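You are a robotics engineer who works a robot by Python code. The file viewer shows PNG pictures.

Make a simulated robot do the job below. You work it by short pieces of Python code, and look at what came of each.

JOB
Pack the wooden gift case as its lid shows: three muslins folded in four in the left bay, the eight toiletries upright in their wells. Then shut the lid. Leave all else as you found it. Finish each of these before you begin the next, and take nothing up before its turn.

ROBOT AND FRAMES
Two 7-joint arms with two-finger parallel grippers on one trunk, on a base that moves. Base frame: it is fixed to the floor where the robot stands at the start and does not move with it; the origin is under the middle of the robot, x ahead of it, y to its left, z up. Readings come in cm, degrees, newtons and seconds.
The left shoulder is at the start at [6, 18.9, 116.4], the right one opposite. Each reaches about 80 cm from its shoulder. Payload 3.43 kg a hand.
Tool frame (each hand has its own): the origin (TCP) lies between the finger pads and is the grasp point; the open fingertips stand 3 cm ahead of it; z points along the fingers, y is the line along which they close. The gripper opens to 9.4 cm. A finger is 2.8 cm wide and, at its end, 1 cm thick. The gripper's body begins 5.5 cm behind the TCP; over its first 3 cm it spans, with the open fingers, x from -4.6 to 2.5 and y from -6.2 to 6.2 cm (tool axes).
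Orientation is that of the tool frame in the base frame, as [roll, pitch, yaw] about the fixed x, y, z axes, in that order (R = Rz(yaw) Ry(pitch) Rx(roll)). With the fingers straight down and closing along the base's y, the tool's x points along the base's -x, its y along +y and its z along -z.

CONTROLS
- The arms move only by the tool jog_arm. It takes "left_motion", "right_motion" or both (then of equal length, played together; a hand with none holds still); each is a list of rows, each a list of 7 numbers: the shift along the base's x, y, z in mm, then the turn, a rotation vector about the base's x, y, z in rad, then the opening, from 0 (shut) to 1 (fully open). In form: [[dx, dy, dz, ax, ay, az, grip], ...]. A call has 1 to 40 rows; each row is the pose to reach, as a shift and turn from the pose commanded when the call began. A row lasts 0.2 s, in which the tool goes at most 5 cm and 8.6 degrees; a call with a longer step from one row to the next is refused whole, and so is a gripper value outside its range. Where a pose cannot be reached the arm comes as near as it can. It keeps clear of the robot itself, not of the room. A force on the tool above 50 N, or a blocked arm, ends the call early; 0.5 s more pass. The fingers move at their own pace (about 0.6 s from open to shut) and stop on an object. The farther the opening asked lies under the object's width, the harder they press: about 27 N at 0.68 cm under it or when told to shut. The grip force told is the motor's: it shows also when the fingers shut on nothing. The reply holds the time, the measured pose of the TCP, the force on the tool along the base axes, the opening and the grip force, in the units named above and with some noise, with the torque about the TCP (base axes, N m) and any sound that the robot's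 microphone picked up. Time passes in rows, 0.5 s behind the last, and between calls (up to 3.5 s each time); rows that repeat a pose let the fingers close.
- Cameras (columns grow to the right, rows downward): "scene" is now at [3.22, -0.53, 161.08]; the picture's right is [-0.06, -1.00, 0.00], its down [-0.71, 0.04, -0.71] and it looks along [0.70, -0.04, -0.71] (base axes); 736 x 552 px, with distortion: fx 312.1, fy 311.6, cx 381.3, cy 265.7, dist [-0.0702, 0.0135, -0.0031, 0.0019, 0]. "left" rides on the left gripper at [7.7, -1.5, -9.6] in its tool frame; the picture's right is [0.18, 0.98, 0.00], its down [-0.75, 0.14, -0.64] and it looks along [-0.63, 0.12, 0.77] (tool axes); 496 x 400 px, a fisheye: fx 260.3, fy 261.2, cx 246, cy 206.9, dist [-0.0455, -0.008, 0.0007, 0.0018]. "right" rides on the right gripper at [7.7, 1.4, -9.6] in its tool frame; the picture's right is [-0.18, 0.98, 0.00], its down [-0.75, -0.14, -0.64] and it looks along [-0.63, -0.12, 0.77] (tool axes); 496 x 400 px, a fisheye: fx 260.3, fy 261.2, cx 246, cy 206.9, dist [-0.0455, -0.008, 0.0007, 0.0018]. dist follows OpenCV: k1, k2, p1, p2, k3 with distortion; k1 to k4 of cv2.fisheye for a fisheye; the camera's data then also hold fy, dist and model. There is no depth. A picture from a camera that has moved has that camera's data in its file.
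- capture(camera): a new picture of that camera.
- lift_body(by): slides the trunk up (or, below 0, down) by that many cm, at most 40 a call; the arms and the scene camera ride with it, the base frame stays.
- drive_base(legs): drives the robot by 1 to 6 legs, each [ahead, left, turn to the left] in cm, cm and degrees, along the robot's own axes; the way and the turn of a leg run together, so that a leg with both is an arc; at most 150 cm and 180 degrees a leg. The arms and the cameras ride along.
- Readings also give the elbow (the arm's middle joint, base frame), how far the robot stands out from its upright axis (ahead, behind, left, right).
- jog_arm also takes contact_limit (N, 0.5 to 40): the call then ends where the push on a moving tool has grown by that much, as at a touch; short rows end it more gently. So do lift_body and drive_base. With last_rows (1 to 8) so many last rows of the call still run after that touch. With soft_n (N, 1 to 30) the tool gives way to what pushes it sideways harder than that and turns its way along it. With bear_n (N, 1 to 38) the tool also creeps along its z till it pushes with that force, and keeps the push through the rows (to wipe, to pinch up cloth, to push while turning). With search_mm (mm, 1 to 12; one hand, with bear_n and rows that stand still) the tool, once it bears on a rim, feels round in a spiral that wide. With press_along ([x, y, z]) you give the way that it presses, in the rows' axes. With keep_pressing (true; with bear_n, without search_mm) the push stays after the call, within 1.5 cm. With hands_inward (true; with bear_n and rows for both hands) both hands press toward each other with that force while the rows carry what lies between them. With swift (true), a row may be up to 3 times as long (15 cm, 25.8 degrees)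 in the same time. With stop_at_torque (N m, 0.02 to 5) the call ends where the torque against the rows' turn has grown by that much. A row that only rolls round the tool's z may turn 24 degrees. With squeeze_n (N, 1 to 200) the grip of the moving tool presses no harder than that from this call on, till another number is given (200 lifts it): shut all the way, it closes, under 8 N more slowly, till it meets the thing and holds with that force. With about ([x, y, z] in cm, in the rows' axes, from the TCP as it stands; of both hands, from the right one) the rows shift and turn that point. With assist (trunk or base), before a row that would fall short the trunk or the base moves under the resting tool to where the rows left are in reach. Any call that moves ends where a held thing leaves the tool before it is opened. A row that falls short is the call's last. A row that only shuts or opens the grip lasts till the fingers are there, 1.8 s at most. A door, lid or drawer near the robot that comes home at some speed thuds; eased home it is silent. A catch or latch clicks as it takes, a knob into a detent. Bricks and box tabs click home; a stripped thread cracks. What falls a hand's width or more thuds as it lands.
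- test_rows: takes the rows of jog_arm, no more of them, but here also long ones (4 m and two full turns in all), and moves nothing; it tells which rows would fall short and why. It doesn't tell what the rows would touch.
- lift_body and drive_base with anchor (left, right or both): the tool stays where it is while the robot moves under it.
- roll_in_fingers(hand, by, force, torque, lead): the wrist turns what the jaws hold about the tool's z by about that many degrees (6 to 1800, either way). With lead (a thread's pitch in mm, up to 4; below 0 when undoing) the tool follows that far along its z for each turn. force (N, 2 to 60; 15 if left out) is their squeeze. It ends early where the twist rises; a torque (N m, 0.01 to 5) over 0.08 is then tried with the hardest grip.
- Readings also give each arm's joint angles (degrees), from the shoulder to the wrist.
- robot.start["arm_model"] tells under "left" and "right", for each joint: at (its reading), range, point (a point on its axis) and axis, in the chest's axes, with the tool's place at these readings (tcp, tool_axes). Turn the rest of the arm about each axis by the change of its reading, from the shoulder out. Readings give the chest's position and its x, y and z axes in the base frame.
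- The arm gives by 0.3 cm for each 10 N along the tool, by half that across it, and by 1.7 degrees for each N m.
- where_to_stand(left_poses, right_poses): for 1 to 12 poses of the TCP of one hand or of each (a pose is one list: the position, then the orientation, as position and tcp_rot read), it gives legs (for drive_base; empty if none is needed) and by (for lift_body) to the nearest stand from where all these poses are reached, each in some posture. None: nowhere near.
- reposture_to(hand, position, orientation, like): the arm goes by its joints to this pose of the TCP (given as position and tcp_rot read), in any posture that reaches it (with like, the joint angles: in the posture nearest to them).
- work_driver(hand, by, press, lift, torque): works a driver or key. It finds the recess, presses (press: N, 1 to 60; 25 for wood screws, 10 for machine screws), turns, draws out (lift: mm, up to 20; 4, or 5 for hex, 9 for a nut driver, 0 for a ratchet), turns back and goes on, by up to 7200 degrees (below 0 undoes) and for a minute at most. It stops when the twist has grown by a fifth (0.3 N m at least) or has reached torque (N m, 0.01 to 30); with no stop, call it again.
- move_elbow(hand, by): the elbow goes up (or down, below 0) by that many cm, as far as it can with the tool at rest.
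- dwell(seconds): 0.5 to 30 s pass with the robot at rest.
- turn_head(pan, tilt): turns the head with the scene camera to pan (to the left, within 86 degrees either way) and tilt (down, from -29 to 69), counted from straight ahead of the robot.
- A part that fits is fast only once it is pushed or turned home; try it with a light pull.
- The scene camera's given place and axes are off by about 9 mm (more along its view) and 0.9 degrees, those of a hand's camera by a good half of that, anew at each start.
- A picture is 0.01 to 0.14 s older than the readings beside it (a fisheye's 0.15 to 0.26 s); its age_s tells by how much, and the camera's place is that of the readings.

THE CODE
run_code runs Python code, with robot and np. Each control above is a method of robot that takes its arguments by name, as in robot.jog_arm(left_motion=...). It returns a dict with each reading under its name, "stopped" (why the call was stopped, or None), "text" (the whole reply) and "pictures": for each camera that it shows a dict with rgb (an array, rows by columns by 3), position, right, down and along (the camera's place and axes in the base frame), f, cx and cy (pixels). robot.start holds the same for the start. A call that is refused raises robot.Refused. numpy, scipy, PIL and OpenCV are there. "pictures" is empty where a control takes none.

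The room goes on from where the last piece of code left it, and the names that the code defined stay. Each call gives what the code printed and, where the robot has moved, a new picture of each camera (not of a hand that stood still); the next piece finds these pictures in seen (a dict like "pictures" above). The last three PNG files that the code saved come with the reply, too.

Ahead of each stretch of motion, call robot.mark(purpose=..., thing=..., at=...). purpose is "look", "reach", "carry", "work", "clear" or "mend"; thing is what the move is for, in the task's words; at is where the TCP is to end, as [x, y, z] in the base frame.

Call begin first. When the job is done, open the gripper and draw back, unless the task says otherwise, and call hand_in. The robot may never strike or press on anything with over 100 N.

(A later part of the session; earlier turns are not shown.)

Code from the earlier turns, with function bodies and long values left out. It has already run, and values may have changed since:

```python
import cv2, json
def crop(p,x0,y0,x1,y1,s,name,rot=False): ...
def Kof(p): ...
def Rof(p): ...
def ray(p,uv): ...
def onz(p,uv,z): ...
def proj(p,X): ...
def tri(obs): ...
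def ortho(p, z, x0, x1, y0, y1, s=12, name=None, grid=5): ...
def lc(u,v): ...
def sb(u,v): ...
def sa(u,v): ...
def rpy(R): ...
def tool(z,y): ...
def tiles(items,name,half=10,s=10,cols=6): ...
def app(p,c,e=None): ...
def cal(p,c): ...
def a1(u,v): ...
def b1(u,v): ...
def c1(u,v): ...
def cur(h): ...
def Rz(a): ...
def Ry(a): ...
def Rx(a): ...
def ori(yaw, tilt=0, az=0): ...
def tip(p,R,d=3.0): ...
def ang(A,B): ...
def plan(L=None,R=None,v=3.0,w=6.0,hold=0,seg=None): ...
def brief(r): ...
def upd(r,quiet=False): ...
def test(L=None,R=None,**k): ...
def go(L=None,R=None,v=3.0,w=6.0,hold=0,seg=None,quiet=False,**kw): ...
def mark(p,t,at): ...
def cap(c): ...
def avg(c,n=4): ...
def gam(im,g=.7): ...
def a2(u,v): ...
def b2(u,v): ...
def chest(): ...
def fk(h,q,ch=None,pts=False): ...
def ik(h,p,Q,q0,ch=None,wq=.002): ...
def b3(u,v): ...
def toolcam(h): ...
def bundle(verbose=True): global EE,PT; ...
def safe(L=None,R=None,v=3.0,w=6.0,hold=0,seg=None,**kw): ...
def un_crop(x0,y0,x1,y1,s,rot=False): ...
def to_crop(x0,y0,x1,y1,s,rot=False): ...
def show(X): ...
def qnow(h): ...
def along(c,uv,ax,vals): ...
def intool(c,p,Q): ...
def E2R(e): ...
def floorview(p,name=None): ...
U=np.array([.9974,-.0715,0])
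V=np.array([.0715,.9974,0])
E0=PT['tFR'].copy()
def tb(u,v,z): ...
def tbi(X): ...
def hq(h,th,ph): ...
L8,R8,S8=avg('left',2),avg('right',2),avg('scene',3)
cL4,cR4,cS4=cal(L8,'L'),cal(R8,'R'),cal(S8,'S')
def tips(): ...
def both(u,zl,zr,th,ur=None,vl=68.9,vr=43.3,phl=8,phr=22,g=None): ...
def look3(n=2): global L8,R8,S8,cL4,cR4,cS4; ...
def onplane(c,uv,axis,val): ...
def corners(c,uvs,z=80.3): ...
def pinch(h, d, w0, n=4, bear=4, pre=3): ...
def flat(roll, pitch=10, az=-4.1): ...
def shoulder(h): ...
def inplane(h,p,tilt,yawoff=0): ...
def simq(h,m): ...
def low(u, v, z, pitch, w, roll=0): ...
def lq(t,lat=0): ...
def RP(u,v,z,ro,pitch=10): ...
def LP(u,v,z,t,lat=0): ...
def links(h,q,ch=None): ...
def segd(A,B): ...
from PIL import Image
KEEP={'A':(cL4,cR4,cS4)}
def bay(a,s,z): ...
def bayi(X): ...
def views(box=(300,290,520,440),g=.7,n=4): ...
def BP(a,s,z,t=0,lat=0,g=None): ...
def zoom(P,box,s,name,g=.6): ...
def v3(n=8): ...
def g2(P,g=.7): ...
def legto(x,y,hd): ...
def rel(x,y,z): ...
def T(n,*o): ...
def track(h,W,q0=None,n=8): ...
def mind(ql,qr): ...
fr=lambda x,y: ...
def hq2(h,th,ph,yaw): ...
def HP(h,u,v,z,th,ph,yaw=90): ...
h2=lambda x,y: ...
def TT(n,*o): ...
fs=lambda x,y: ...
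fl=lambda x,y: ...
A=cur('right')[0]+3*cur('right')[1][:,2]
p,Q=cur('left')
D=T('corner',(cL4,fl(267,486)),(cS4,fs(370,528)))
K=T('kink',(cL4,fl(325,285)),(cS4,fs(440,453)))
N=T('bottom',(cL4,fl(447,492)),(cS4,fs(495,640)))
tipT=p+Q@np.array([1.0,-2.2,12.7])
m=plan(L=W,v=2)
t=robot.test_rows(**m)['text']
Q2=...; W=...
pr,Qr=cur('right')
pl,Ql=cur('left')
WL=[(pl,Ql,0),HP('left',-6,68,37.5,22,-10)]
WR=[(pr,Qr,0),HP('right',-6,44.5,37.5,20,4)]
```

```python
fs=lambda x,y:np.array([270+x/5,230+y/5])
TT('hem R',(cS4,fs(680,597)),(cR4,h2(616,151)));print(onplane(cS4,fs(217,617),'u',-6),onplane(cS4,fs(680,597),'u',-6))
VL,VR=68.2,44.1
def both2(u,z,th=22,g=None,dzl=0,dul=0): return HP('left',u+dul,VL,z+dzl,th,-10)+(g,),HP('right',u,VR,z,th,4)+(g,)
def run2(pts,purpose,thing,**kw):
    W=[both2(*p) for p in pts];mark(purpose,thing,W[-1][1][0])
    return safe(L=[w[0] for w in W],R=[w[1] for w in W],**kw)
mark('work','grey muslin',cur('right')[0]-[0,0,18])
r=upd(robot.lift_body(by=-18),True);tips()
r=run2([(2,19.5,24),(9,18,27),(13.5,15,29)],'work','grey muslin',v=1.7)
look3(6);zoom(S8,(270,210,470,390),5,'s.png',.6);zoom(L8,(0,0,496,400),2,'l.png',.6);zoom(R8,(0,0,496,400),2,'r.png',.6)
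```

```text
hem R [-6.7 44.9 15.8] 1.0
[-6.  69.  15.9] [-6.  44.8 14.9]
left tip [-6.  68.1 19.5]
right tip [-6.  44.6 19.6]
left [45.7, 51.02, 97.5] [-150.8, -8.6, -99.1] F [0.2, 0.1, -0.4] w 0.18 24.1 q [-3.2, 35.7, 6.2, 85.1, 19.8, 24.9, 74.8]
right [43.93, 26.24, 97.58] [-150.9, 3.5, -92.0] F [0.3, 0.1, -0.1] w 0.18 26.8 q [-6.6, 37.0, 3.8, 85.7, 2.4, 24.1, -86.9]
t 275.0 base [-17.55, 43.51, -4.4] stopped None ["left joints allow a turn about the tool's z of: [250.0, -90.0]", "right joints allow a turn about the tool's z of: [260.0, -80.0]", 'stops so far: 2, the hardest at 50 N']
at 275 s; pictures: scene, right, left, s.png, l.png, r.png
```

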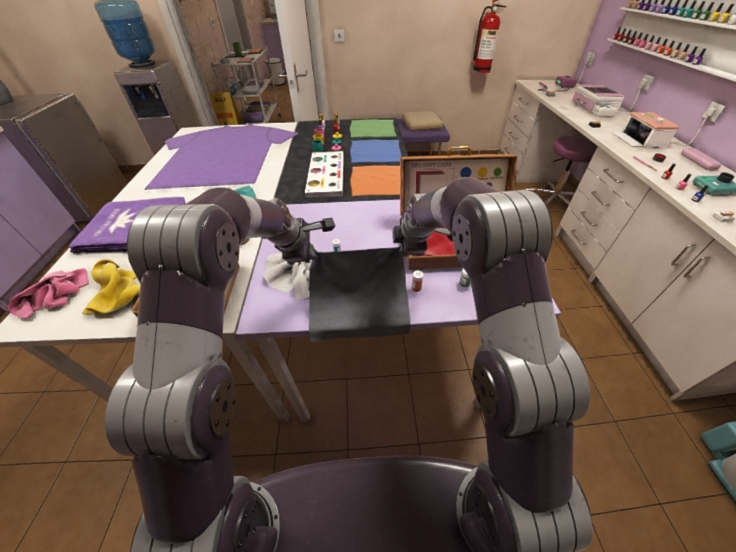

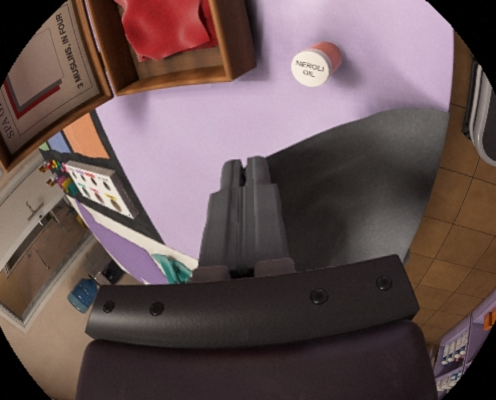

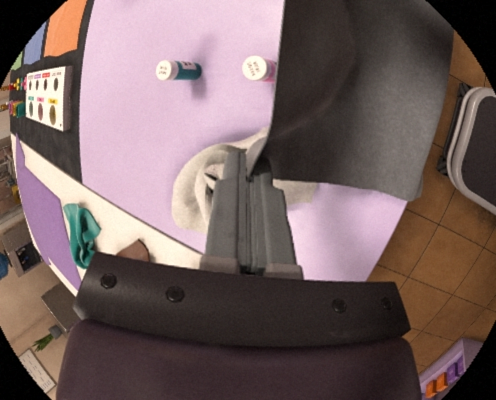

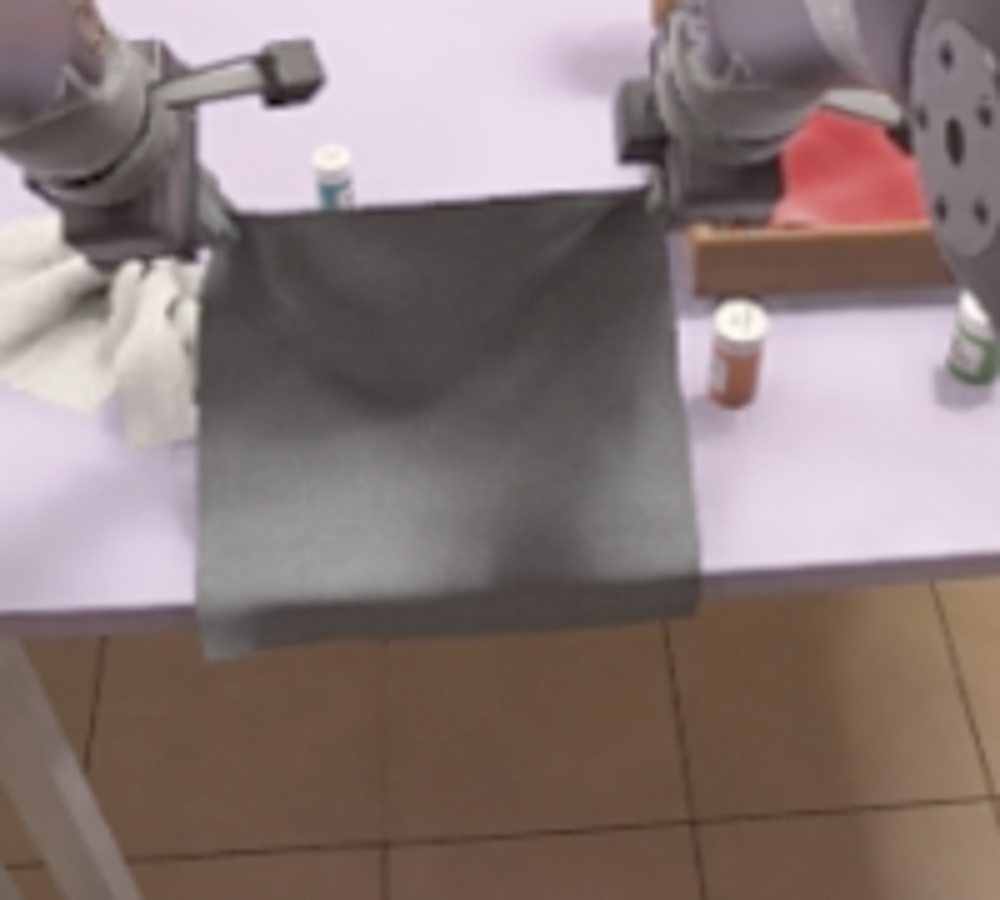

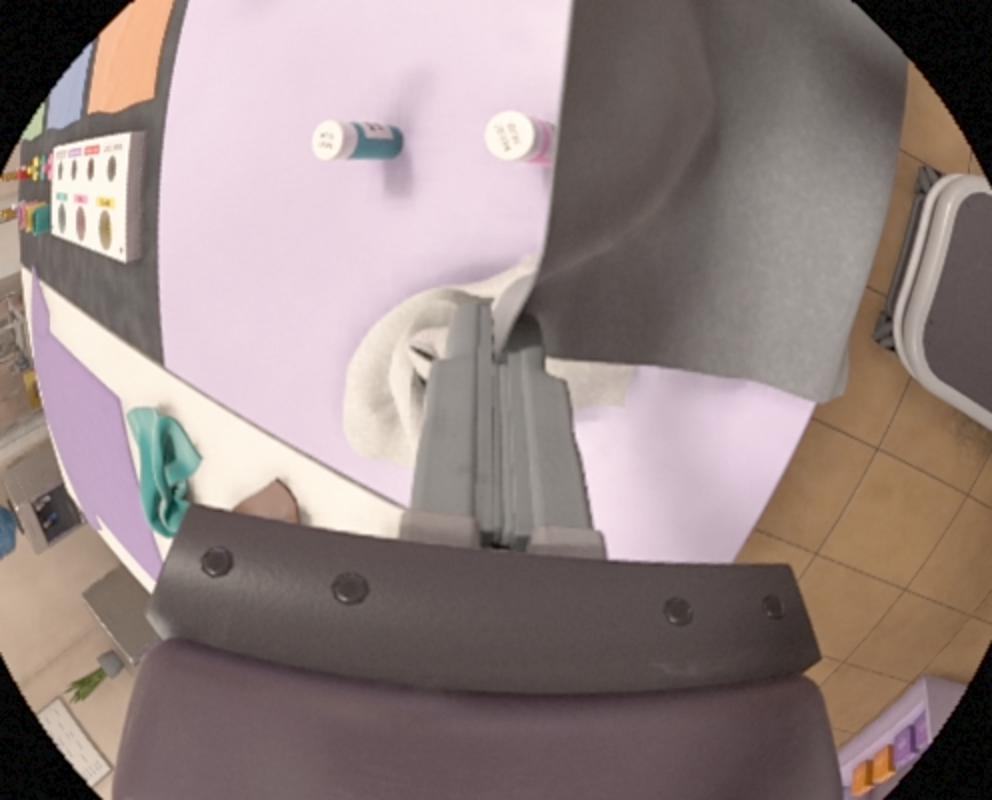

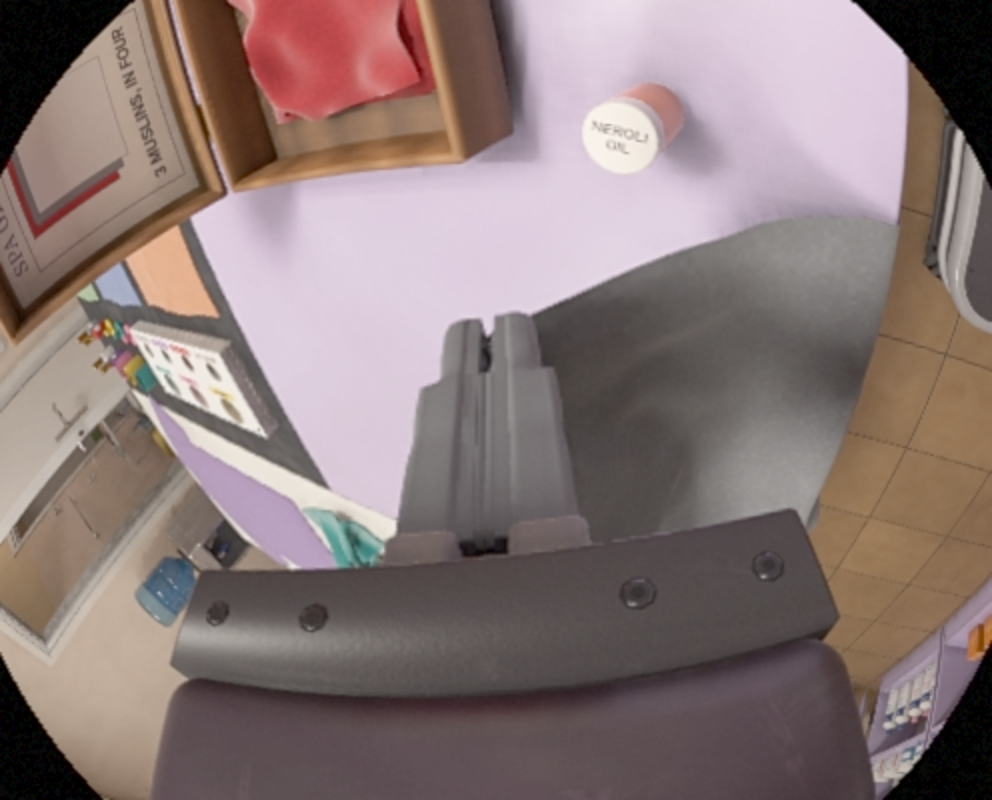

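```python
VL,VR=67.2,43.1
r=run2([(16,15.2,30)],'work','grey muslin',v=1.0,quiet=True)
look3(6);zoom(S8,(270,210,470,390),5,'s.png',.6);ortho(g2(cS4),80.2,28,56,20,60,s=25,name='o1.png',grid=2)
```

```text
at 277 s; pictures: scene, right, left, s.png, o1.png
```

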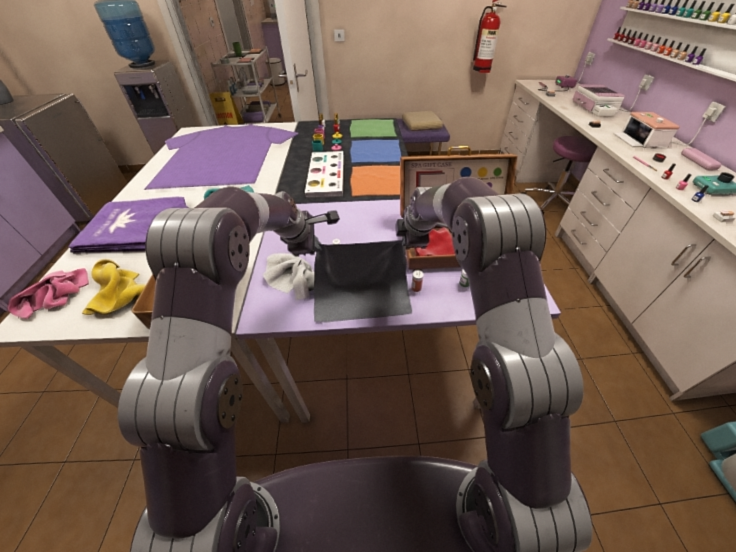

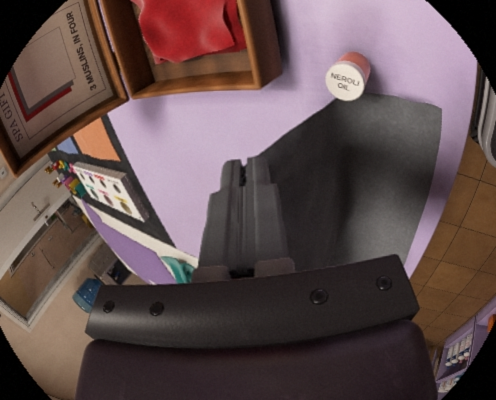

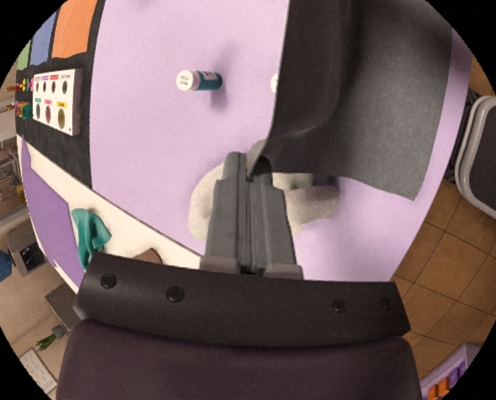

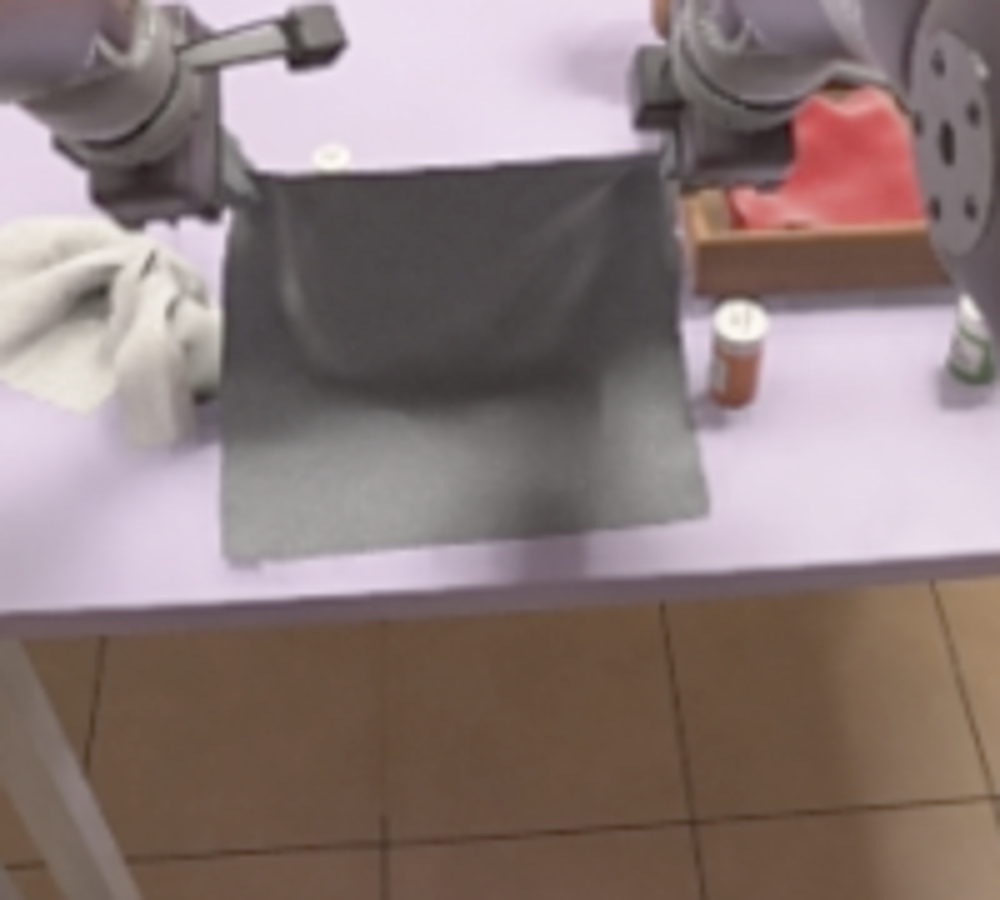

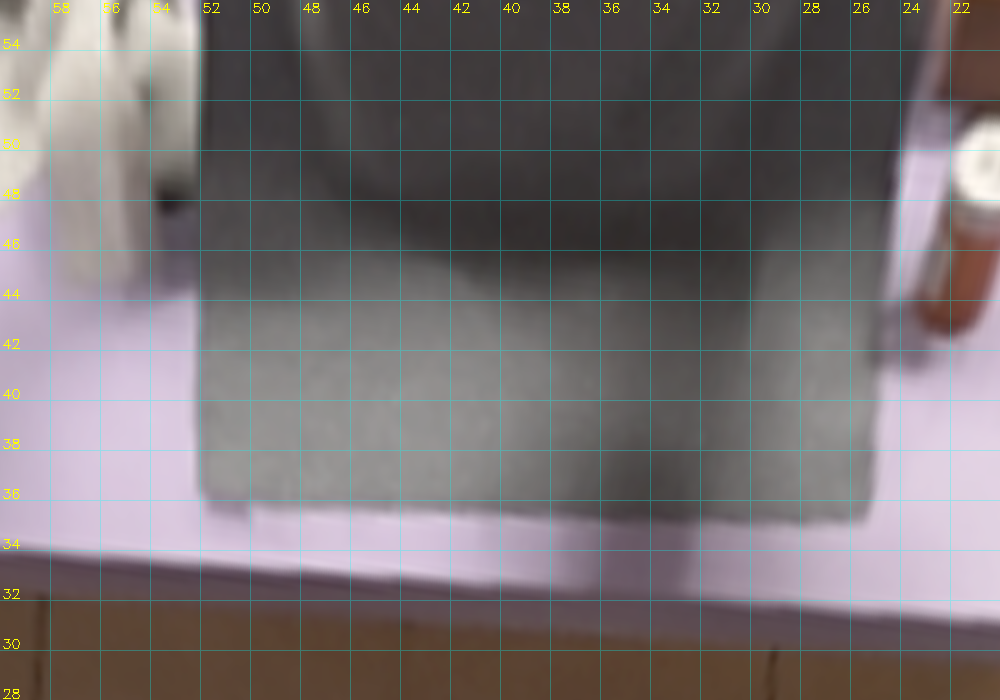

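```python
r=run2([(13.5,11.6,28,None,0,-.4),(10.2,8.8,26,None,0,-.6),(7.7,5.6,24,None,0,-.8),(6.6,2.3,24,None,0,-.8)],'work','grey muslin',v=1.4)
look3(6);zoom(S8,(270,250,470,390),5,'s.png',.6);zoom(L8,(0,0,496,400),2,'l.png',.6);zoom(R8,(0,0,496,400),2,'r.png',.6)
```

```text
left [38.22, 50.65, 84.97] [-155.7, -9.1, -98.0] F [0.1, 0.1, -0.3] w 0.18 24.5 q [-5.0, 29.2, 32.2, 87.4, 50.8, 9.9, 44.7]
right [37.2, 25.81, 84.99] [-156.0, 3.6, -92.4] F [-0.4, 0.2, -0.3] w 0.18 26.6 q [-6.2, 37.7, 16.8, 95.2, 14.7, 6.2, -99.3]
t 280.1 base [-17.55, 43.51, -4.4] stopped None ["left joints allow a turn about the tool's z of: [250.0, -150.0]", "right joints allow a turn about the tool's z of: [280.0, -80.0]", 'stops so far: 2, the hardest at 50 N']
at 280 s; pictures: scene, right, left, s.png, l.png, r.png
```

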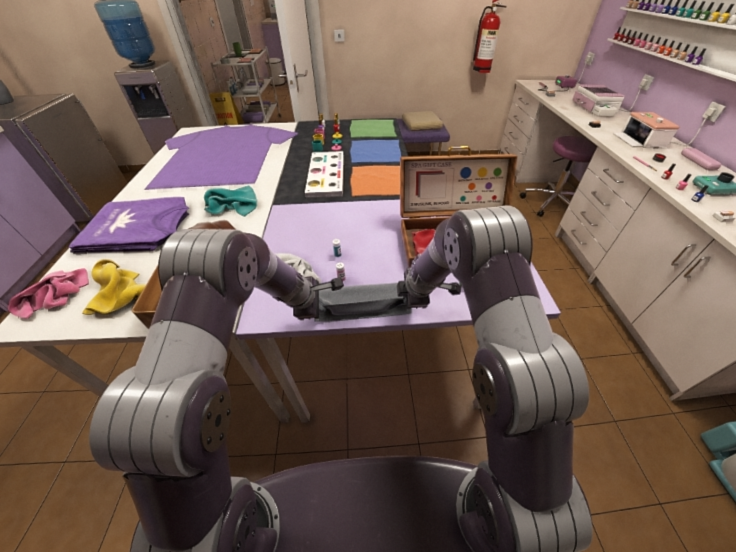

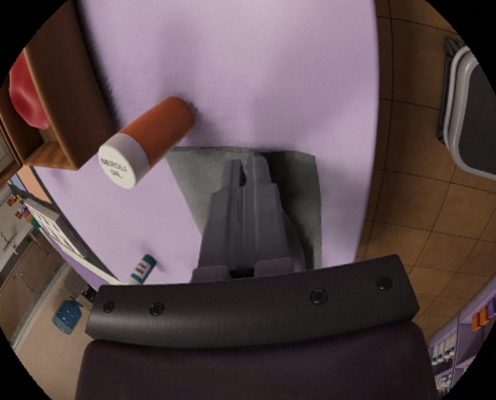

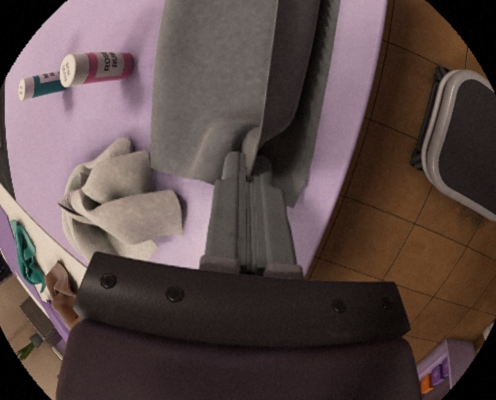

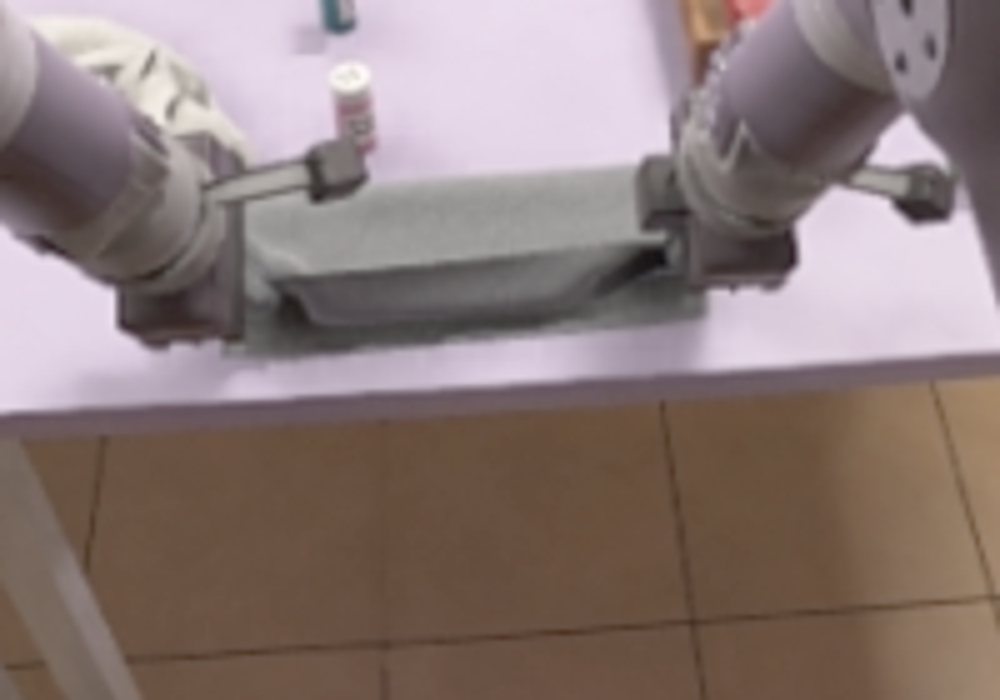

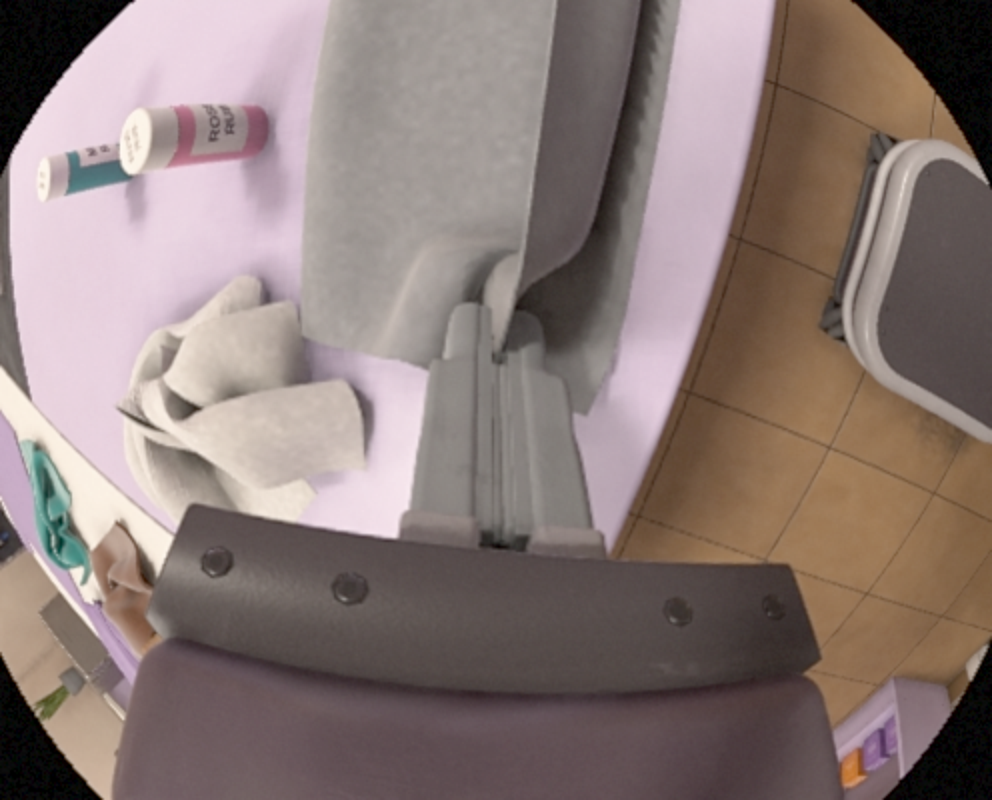

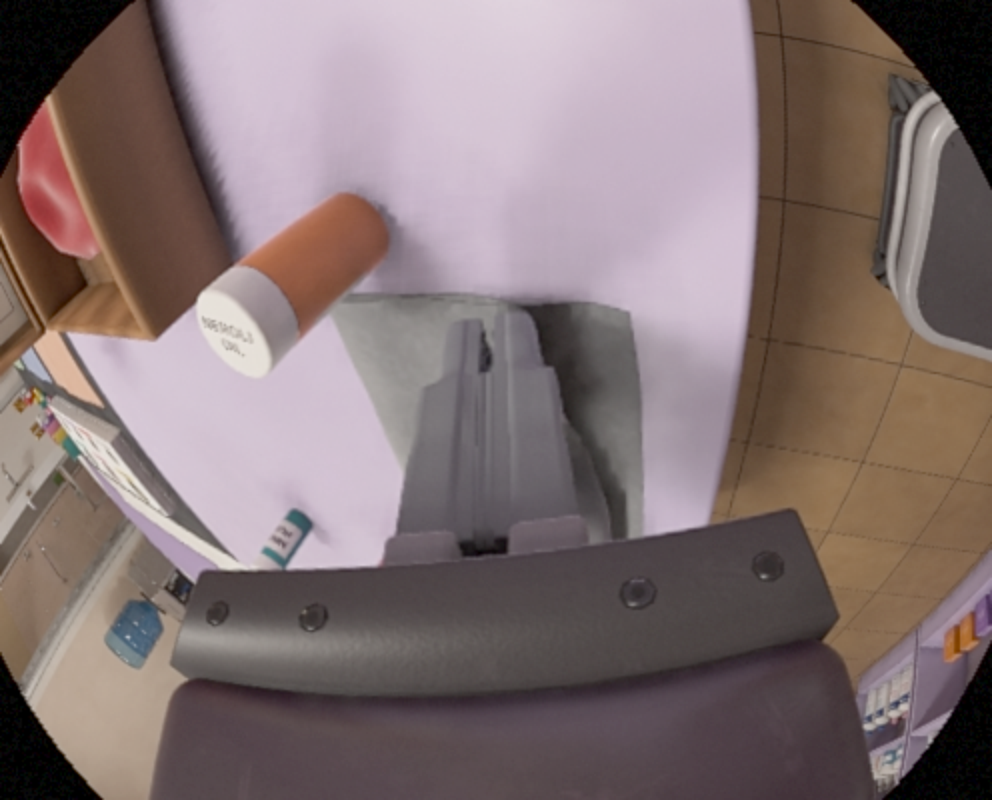

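```python
fs=lambda x,y:np.array([270+x/5,250+y/5])
for n,uv,z in [('L spine',(302,340),80.5),('spine mid',(328,10),80.5),('hem corner',(586,412),80.3),('hem',(640,240),80.2),('hem2',(678,10),80.2),('belly',(600,200),81.2)]: print('Lcam',n,tbi(onz(cL4,h2(*uv),z)))
for n,uv,z in [('spine',(338,305),80.5),('spine2',(400,465),80.5),('hem corner',(631,313),80.2),('hem',(642,500),80.2)]: print('Rcam',n,tbi(onz(cR4,h2(*uv),z)))
for n,uv,z in [('spine',(400,182),80.6),('spine2',(630,168),80.6),('hem R',(706,314),80.2),('hem',(450,342),80.2),('hem L',(225,352),80.2)]: print('Scam',n,tbi(onz(cS4,fs(*uv),z)))
print(onplane(cS4,fs(450,265),'u',6),onplane(cL4,h2(545,60),'u',5.7))
```

```text
Lcam L spine [14.  70.1  0.5]
Lcam spine mid [14.9 56.8  0.5]
Lcam hem corner [ 2.6 69.1  0.3]
Lcam hem [ 2.5 63.3  0.2]
Lcam hem2 [ 2.9 55.9  0.2]
Lcam belly [ 3.7 62.5  1.2]
Rcam spine [13.6 42.9  0.5]
Rcam spine2 [14.1 52.2  0.5]
Rcam hem corner [ 2.9 42.6  0.2]
Rcam hem [ 2.4 51.4  0.2]
Scam spine [14.  59.1  0.6]
Scam spine2 [14.1 45.4  0.6]
Scam hem R [ 3.4 42.3  0.2]
Scam hem [ 2.6 56.5  0.2]
Scam hem L [ 2.8 68.8  0.2]
[ 6.  56.3  2.6] [ 5.7 59.   2.3]
at 280 s; pictures: none, as the robot has not moved
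```

```python
VL,VR=67.4,43.1
r=run2([(10.5,9,26,None,0,-.4),(14.6,11.6,28,None,0,-.2),(15,9.3,28,None,0,-.2),(10.5,5.6,26,None,0,-.3),(6.6,2.3,25,None,0,-.4)],'mend','grey muslin',v=1.7)
look3(6);zoom(S8,(270,250,470,390),5,'s.png',.6);zoom(L8,(0,0,496,400),2,'l.png',.6);zoom(R8,(0,0,496,400),2,'r.png',.6)
```

```text
left [38.54, 50.71, 84.94] [-154.8, -9.1, -98.3] F [0.0, -0.1, -0.4] w 0.18 23.8 q [-4.8, 28.6, 34.0, 86.0, 54.2, 9.6, 41.0]
right [37.2, 25.74, 85.01] [-154.9, 3.7, -92.6] F [0.1, 0.6, -0.4] w 0.18 27.1 q [-6.1, 35.6, 20.5, 93.8, 17.8, 4.9, -102.2]
t 283.9 base [-17.55, 43.51, -4.4] stopped None ["left joints allow a turn about the tool's z of: [250.0, -160.0]", "right joints allow a turn about the tool's z of: [300.0, -80.0]", 'stops so far: 2, the hardest at 50 N']
at 284 s; pictures: scene, left, s.png, l.png, r.png
```

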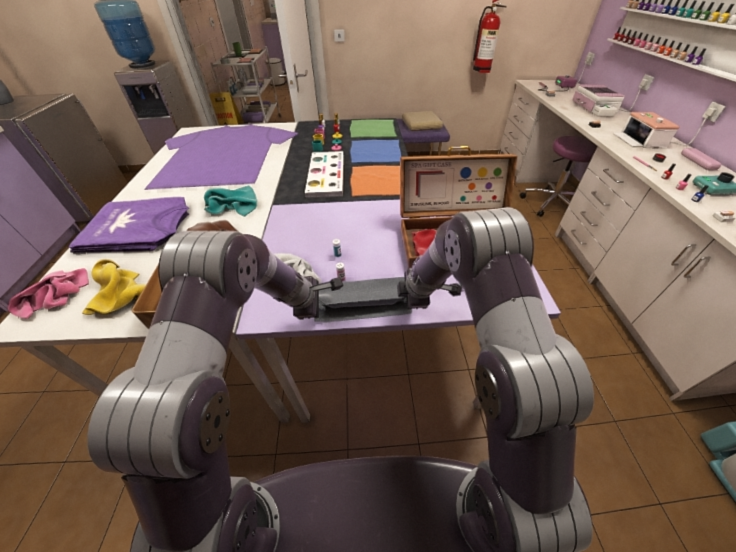

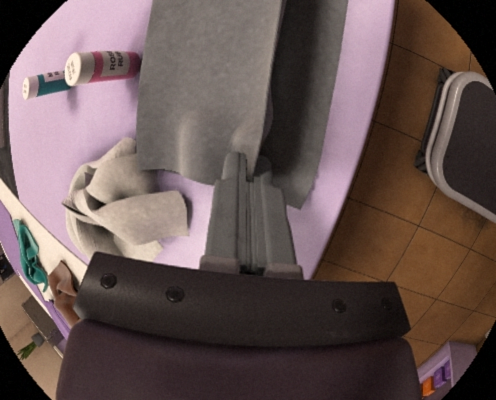

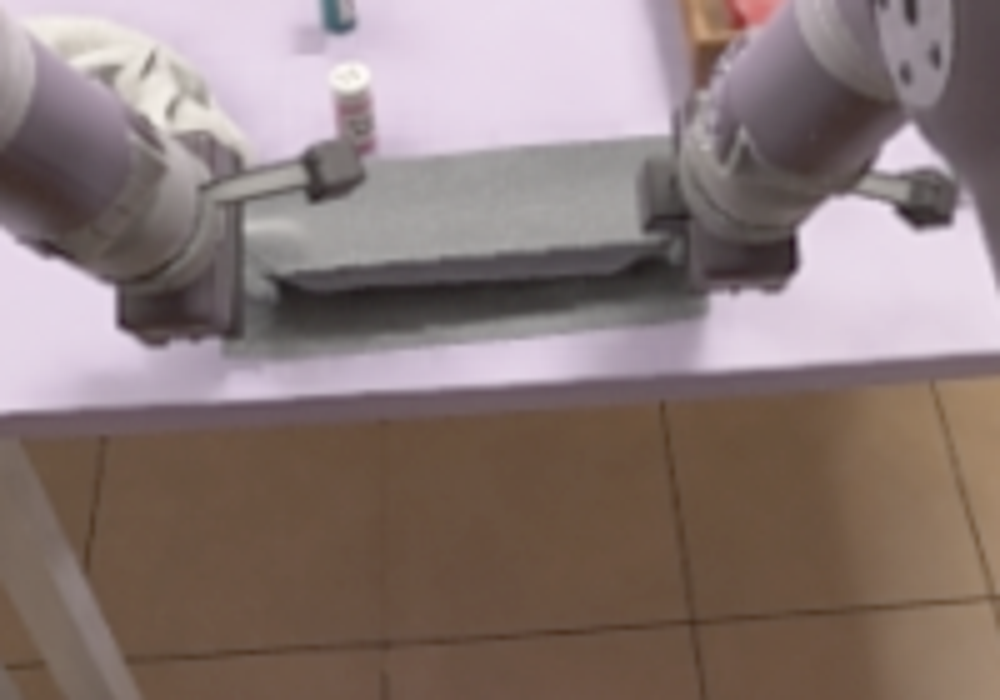

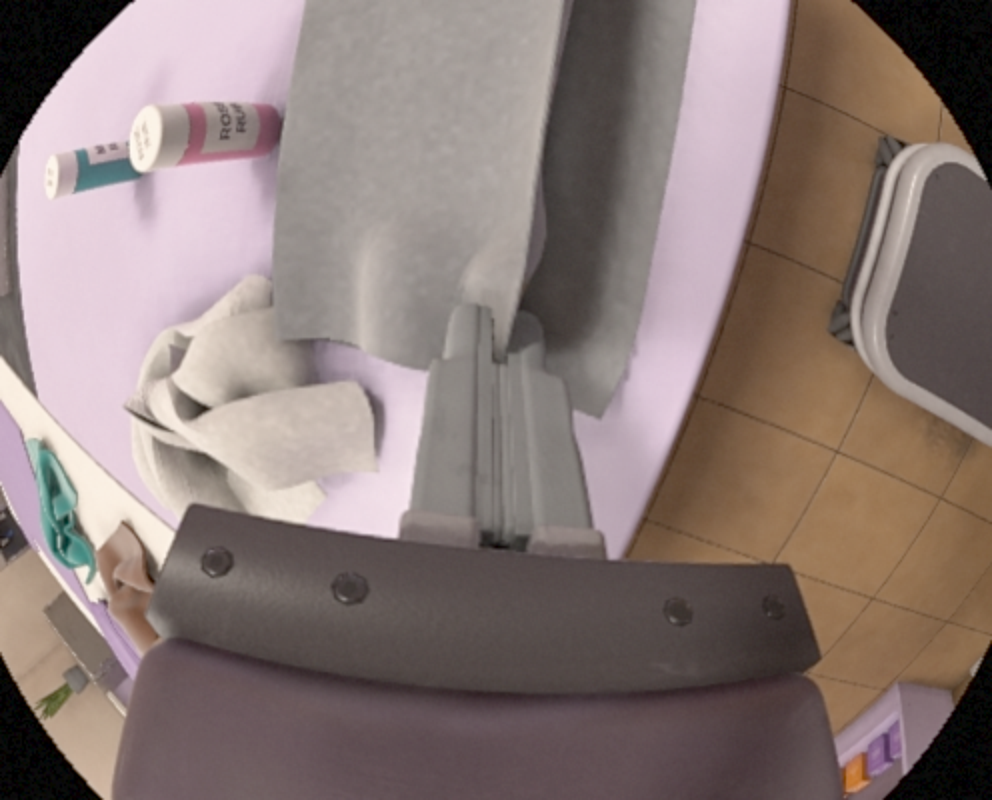

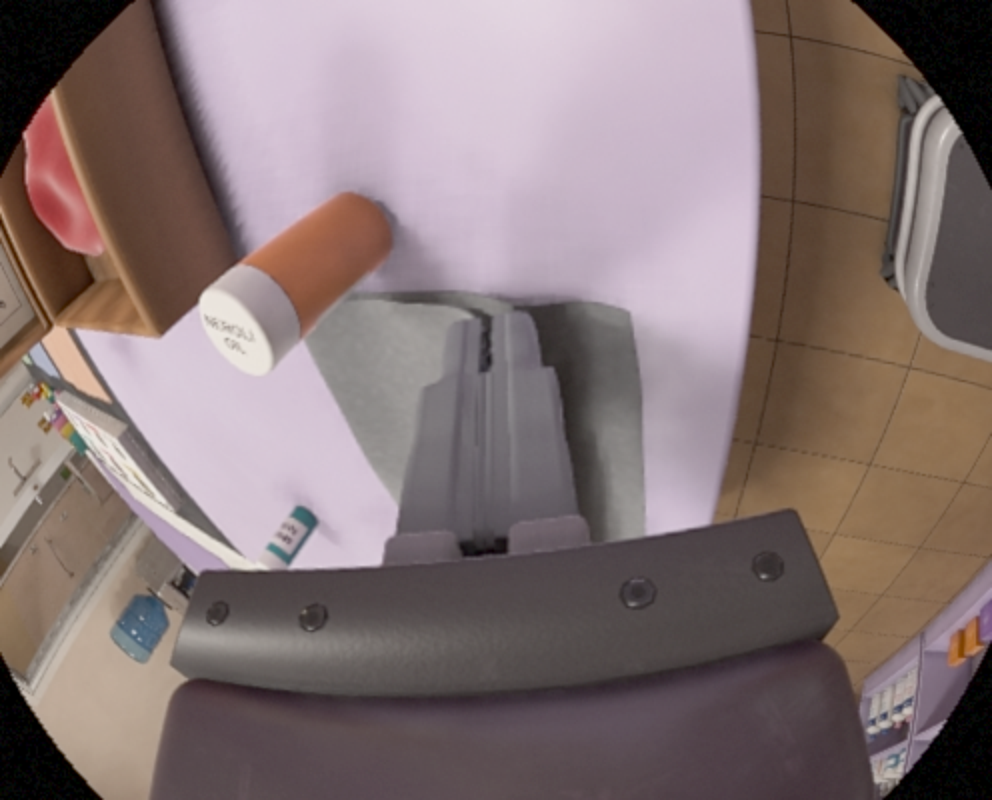

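```python
c0,C0=chest();print(c0)
for dx in (7,10,13):
    ch=(c0+dx*U,C0);print(dx,[ik('right',*LP(9.2,44.7,z,0),np.array([0,40,10,80,0,40,0.]),ch) for z in (.3,7,14)])
a=both2(6.2,2.2,26,0,0,-.3);b=both2(6.2,2.2,26,.3,0,-.3);c=both2(2.8,6.2,24,.32,0,-.3)
WL=[a[0],b[0],c[0],LP(-6,75,16,8)+(.49,)];WR=[a[1],b[1],c[1],LP(-1,45,10,6)+(.49,)]
m=plan(L=WL,R=WR,seg=[1,3,3,12]);print(robot.test_rows(**m)['text'],simq('left',m)[-1],simq('right',m)[-1])
mark('clear','grey muslin',WR[-1][0])
r=safe(L=WL,R=WR,seg=[1,3,3,12])
look3(6);zoom(S8,(270,250,470,390),5,'s.png',.6);zoom(L8,(0,0,496,400),2,'l.png',.6);zoom(R8,(0,0,496,400),2,'r.png',.6)
```

```text
[-16.98  43.03 106.43]
7 [(array([-9., 46., 13., 80., -0., 40.,  9.]), 0.0), (array([-9., 40., 10., 82., -0., 48.,  9.]), 0.0), (array([ -9.,  44., -12.,  93.,  -0.,  55.,   9.]), 0.45)]
10 [(array([-10.,  41.,  16.,  88.,  -0.,  35.,  10.]), 0.0), (array([-10.,  34.,  13.,  90.,  -0.,  43.,  10.]), 0.0), (array([-10.,  29.,   9.,  89.,  -0.,  54.,  10.]), 0.0)]
13 [(array([-11.,  36.,  19.,  94.,  -0.,  30.,  10.]), 0.0), (array([-11.,  29.,  15.,  97.,  -0.,  39.,  10.]), 0.0), (array([-11.,  24.,  10.,  96.,  -0.,  50.,  10.]), 0.0)]
every row is in reach ([0.0, 10.0, 15.0, 108.0, 0.0, 39.0, 0.0], 0.0) ([-11.0, 26.0, 16.0, 94.0, -2.0, 38.0, 12.0], 0.0)
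left [27.81, 58.75, 99.1] [-179.6, 7.9, 175.8] F [0.0, 0.2, -0.3] w 4.53 0.1 q [0.6, 7.9, 18.4, 106.2, 0.7, 39.5, -0.8]
right [30.66, 28.39, 92.94] [179.9, 5.9, 176.0] F [0.2, -0.1, 0.3] w 4.62 0.1 q [-11.0, 28.2, 11.3, 97.3, -1.6, 37.3, 11.7]
t 288.7 base [-17.55, 43.51, -4.4] stopped None ["left joints allow a turn about the tool's z of: [170.0, -170.0]", "right joints allow a turn about the tool's z of: [160.0, -180.0]", 'stops so far: 2, the hardest at 50 N']
at 289 s; pictures: scene, right, left, s.png, l.png, r.png
```

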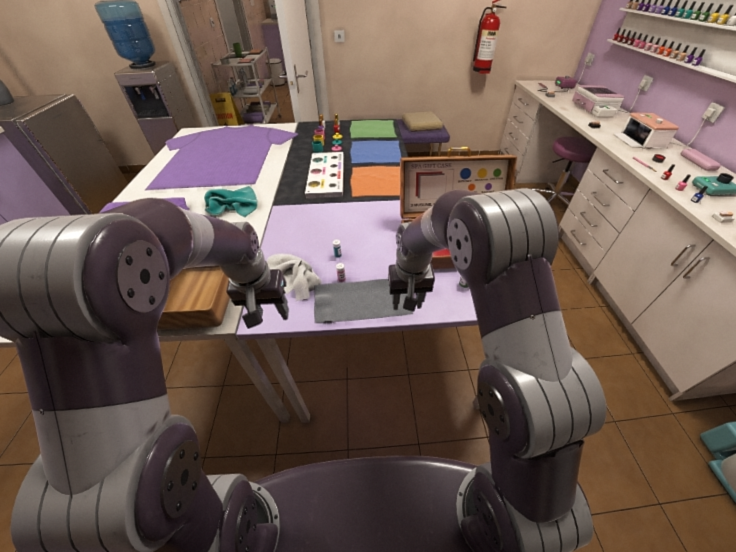

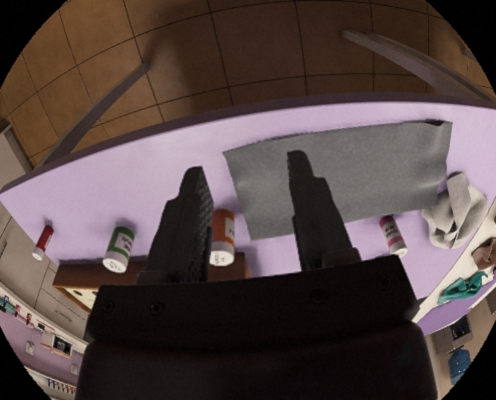

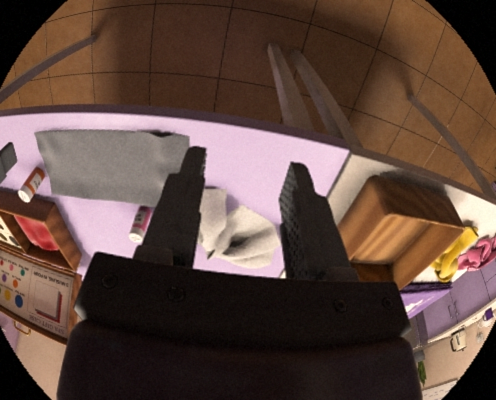

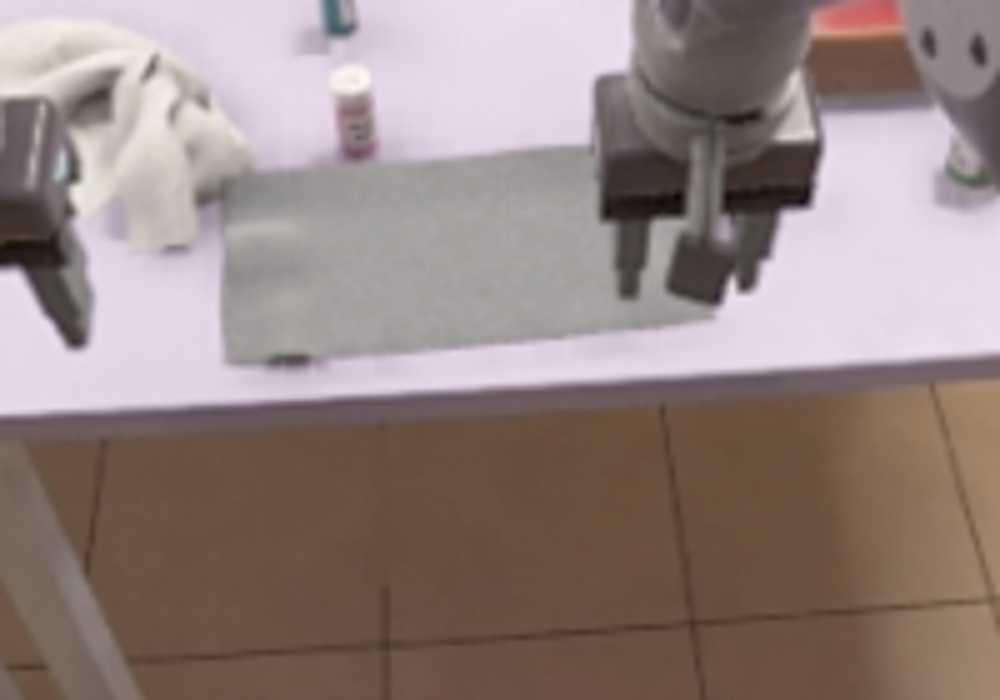

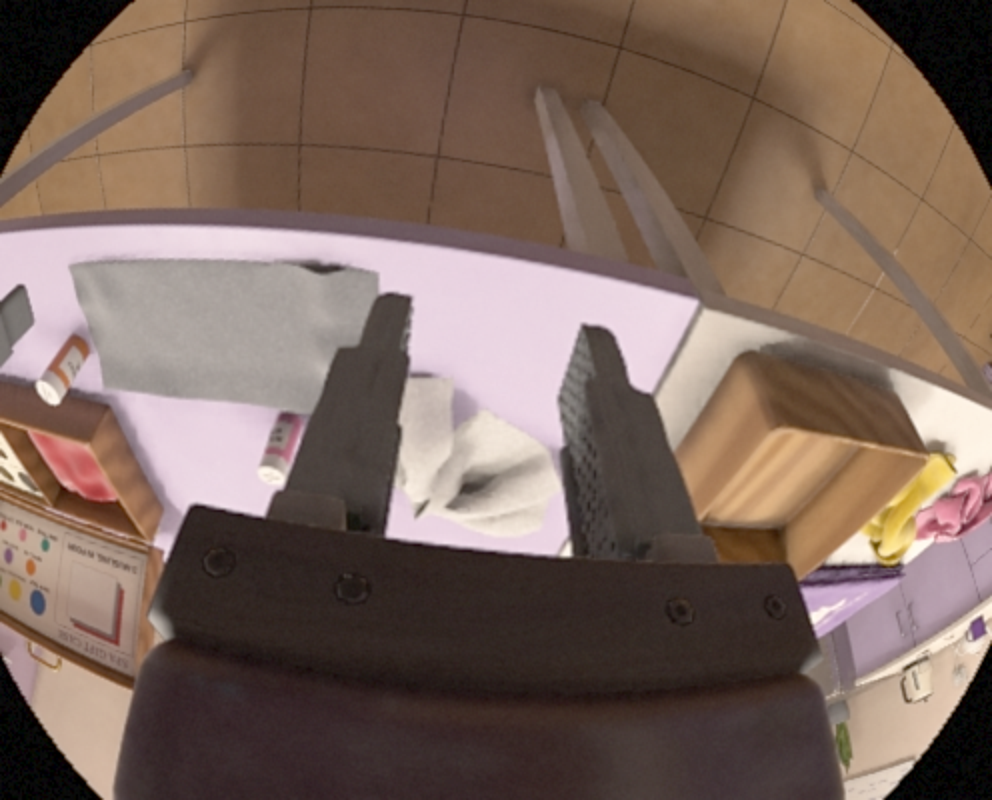

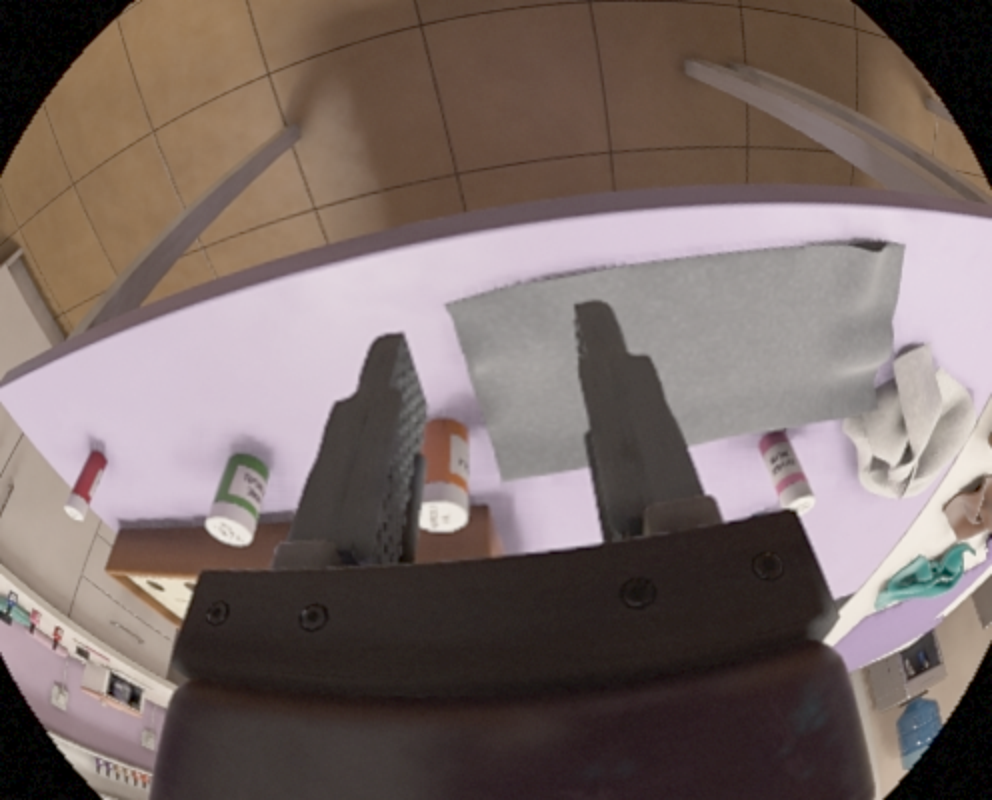

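```python
mark('reach','grey muslin',tb(9,45,13))
r=upd(robot.drive_base(legs=[[10,0,0]]));tips()
look3(8)
def orthoT(c,z,u0,u1,v0,v1,s,name,grid=1):
    us=np.arange(u1,u0,-1/s);vs=np.arange(v1,v0,-1/s);Vv,Uu=np.meshgrid(vs,us)
    X=E0+Uu.reshape(-1,1)*U+Vv.reshape(-1,1)*V+[0,0,z]
    uv=proj(c,X).astype(np.float32).reshape(Uu.shape+(2,));im=cv2.remap(c['rgb'],uv[...,0],uv[...,1],cv2.INTER_CUBIC);ov=im.copy()
    for x in np.arange(np.ceil(u0/grid)*grid,u1,grid): k=int(round((u1-x)*s));cv2.line(ov,(0,k),(im.shape[1],k),(0,255,255),1)
    for y in np.arange(np.ceil(v0/grid)*grid,v1,grid): k=int(round((v1-y)*s));cv2.line(ov,(k,0),(k,im.shape[0]),(0,255,255),1)
    im=cv2.addWeighted(ov,.3,im,.7,0)
    for x in np.arange(np.ceil(u0/grid)*grid,u1,grid): cv2.putText(im,'%g'%x,(2,int((u1-x)*s)-2),0,.45,(255,255,0),1)
    for y in np.arange(np.ceil(v0/grid)*grid,v1,grid): cv2.putText(im,'%g'%y,(int((v1-y)*s)+2,12),0,.45,(255,255,0),1)
    Image.fromarray(im).save(name)
orthoT(g2(cR4),.4,-1,19,34,54,45,'o1.png');orthoT(g2(cL4,1),.3,4,36,58,90,30,'o2.png',2);KEEP['W']=(cL4,cR4,cS4)
```

```text
left [37.92, 57.86, 99.09] [-179.6, 8.0, 175.8] F [-0.2, 0.3, -0.4] w 4.53 0.0 q [0.6, 7.8, 18.4, 106.2, 0.7, 39.5, -0.8]
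right [40.71, 27.52, 93.02] [179.9, 6.0, 176.0] F [0.1, 0.4, -0.5] w 4.62 0.1 q [-11.1, 28.1, 11.3, 97.4, -1.6, 37.3, 11.7]
t 290.5 base [-7.21, 42.31, -4.6] stopped None ['stops so far: 2, the hardest at 50 N']
left tip [ 4.2 74.9 16.1]
right tip [ 9.1 44.9 10. ]
at 290 s; pictures: scene, right, left, o1.png, o2.png
```

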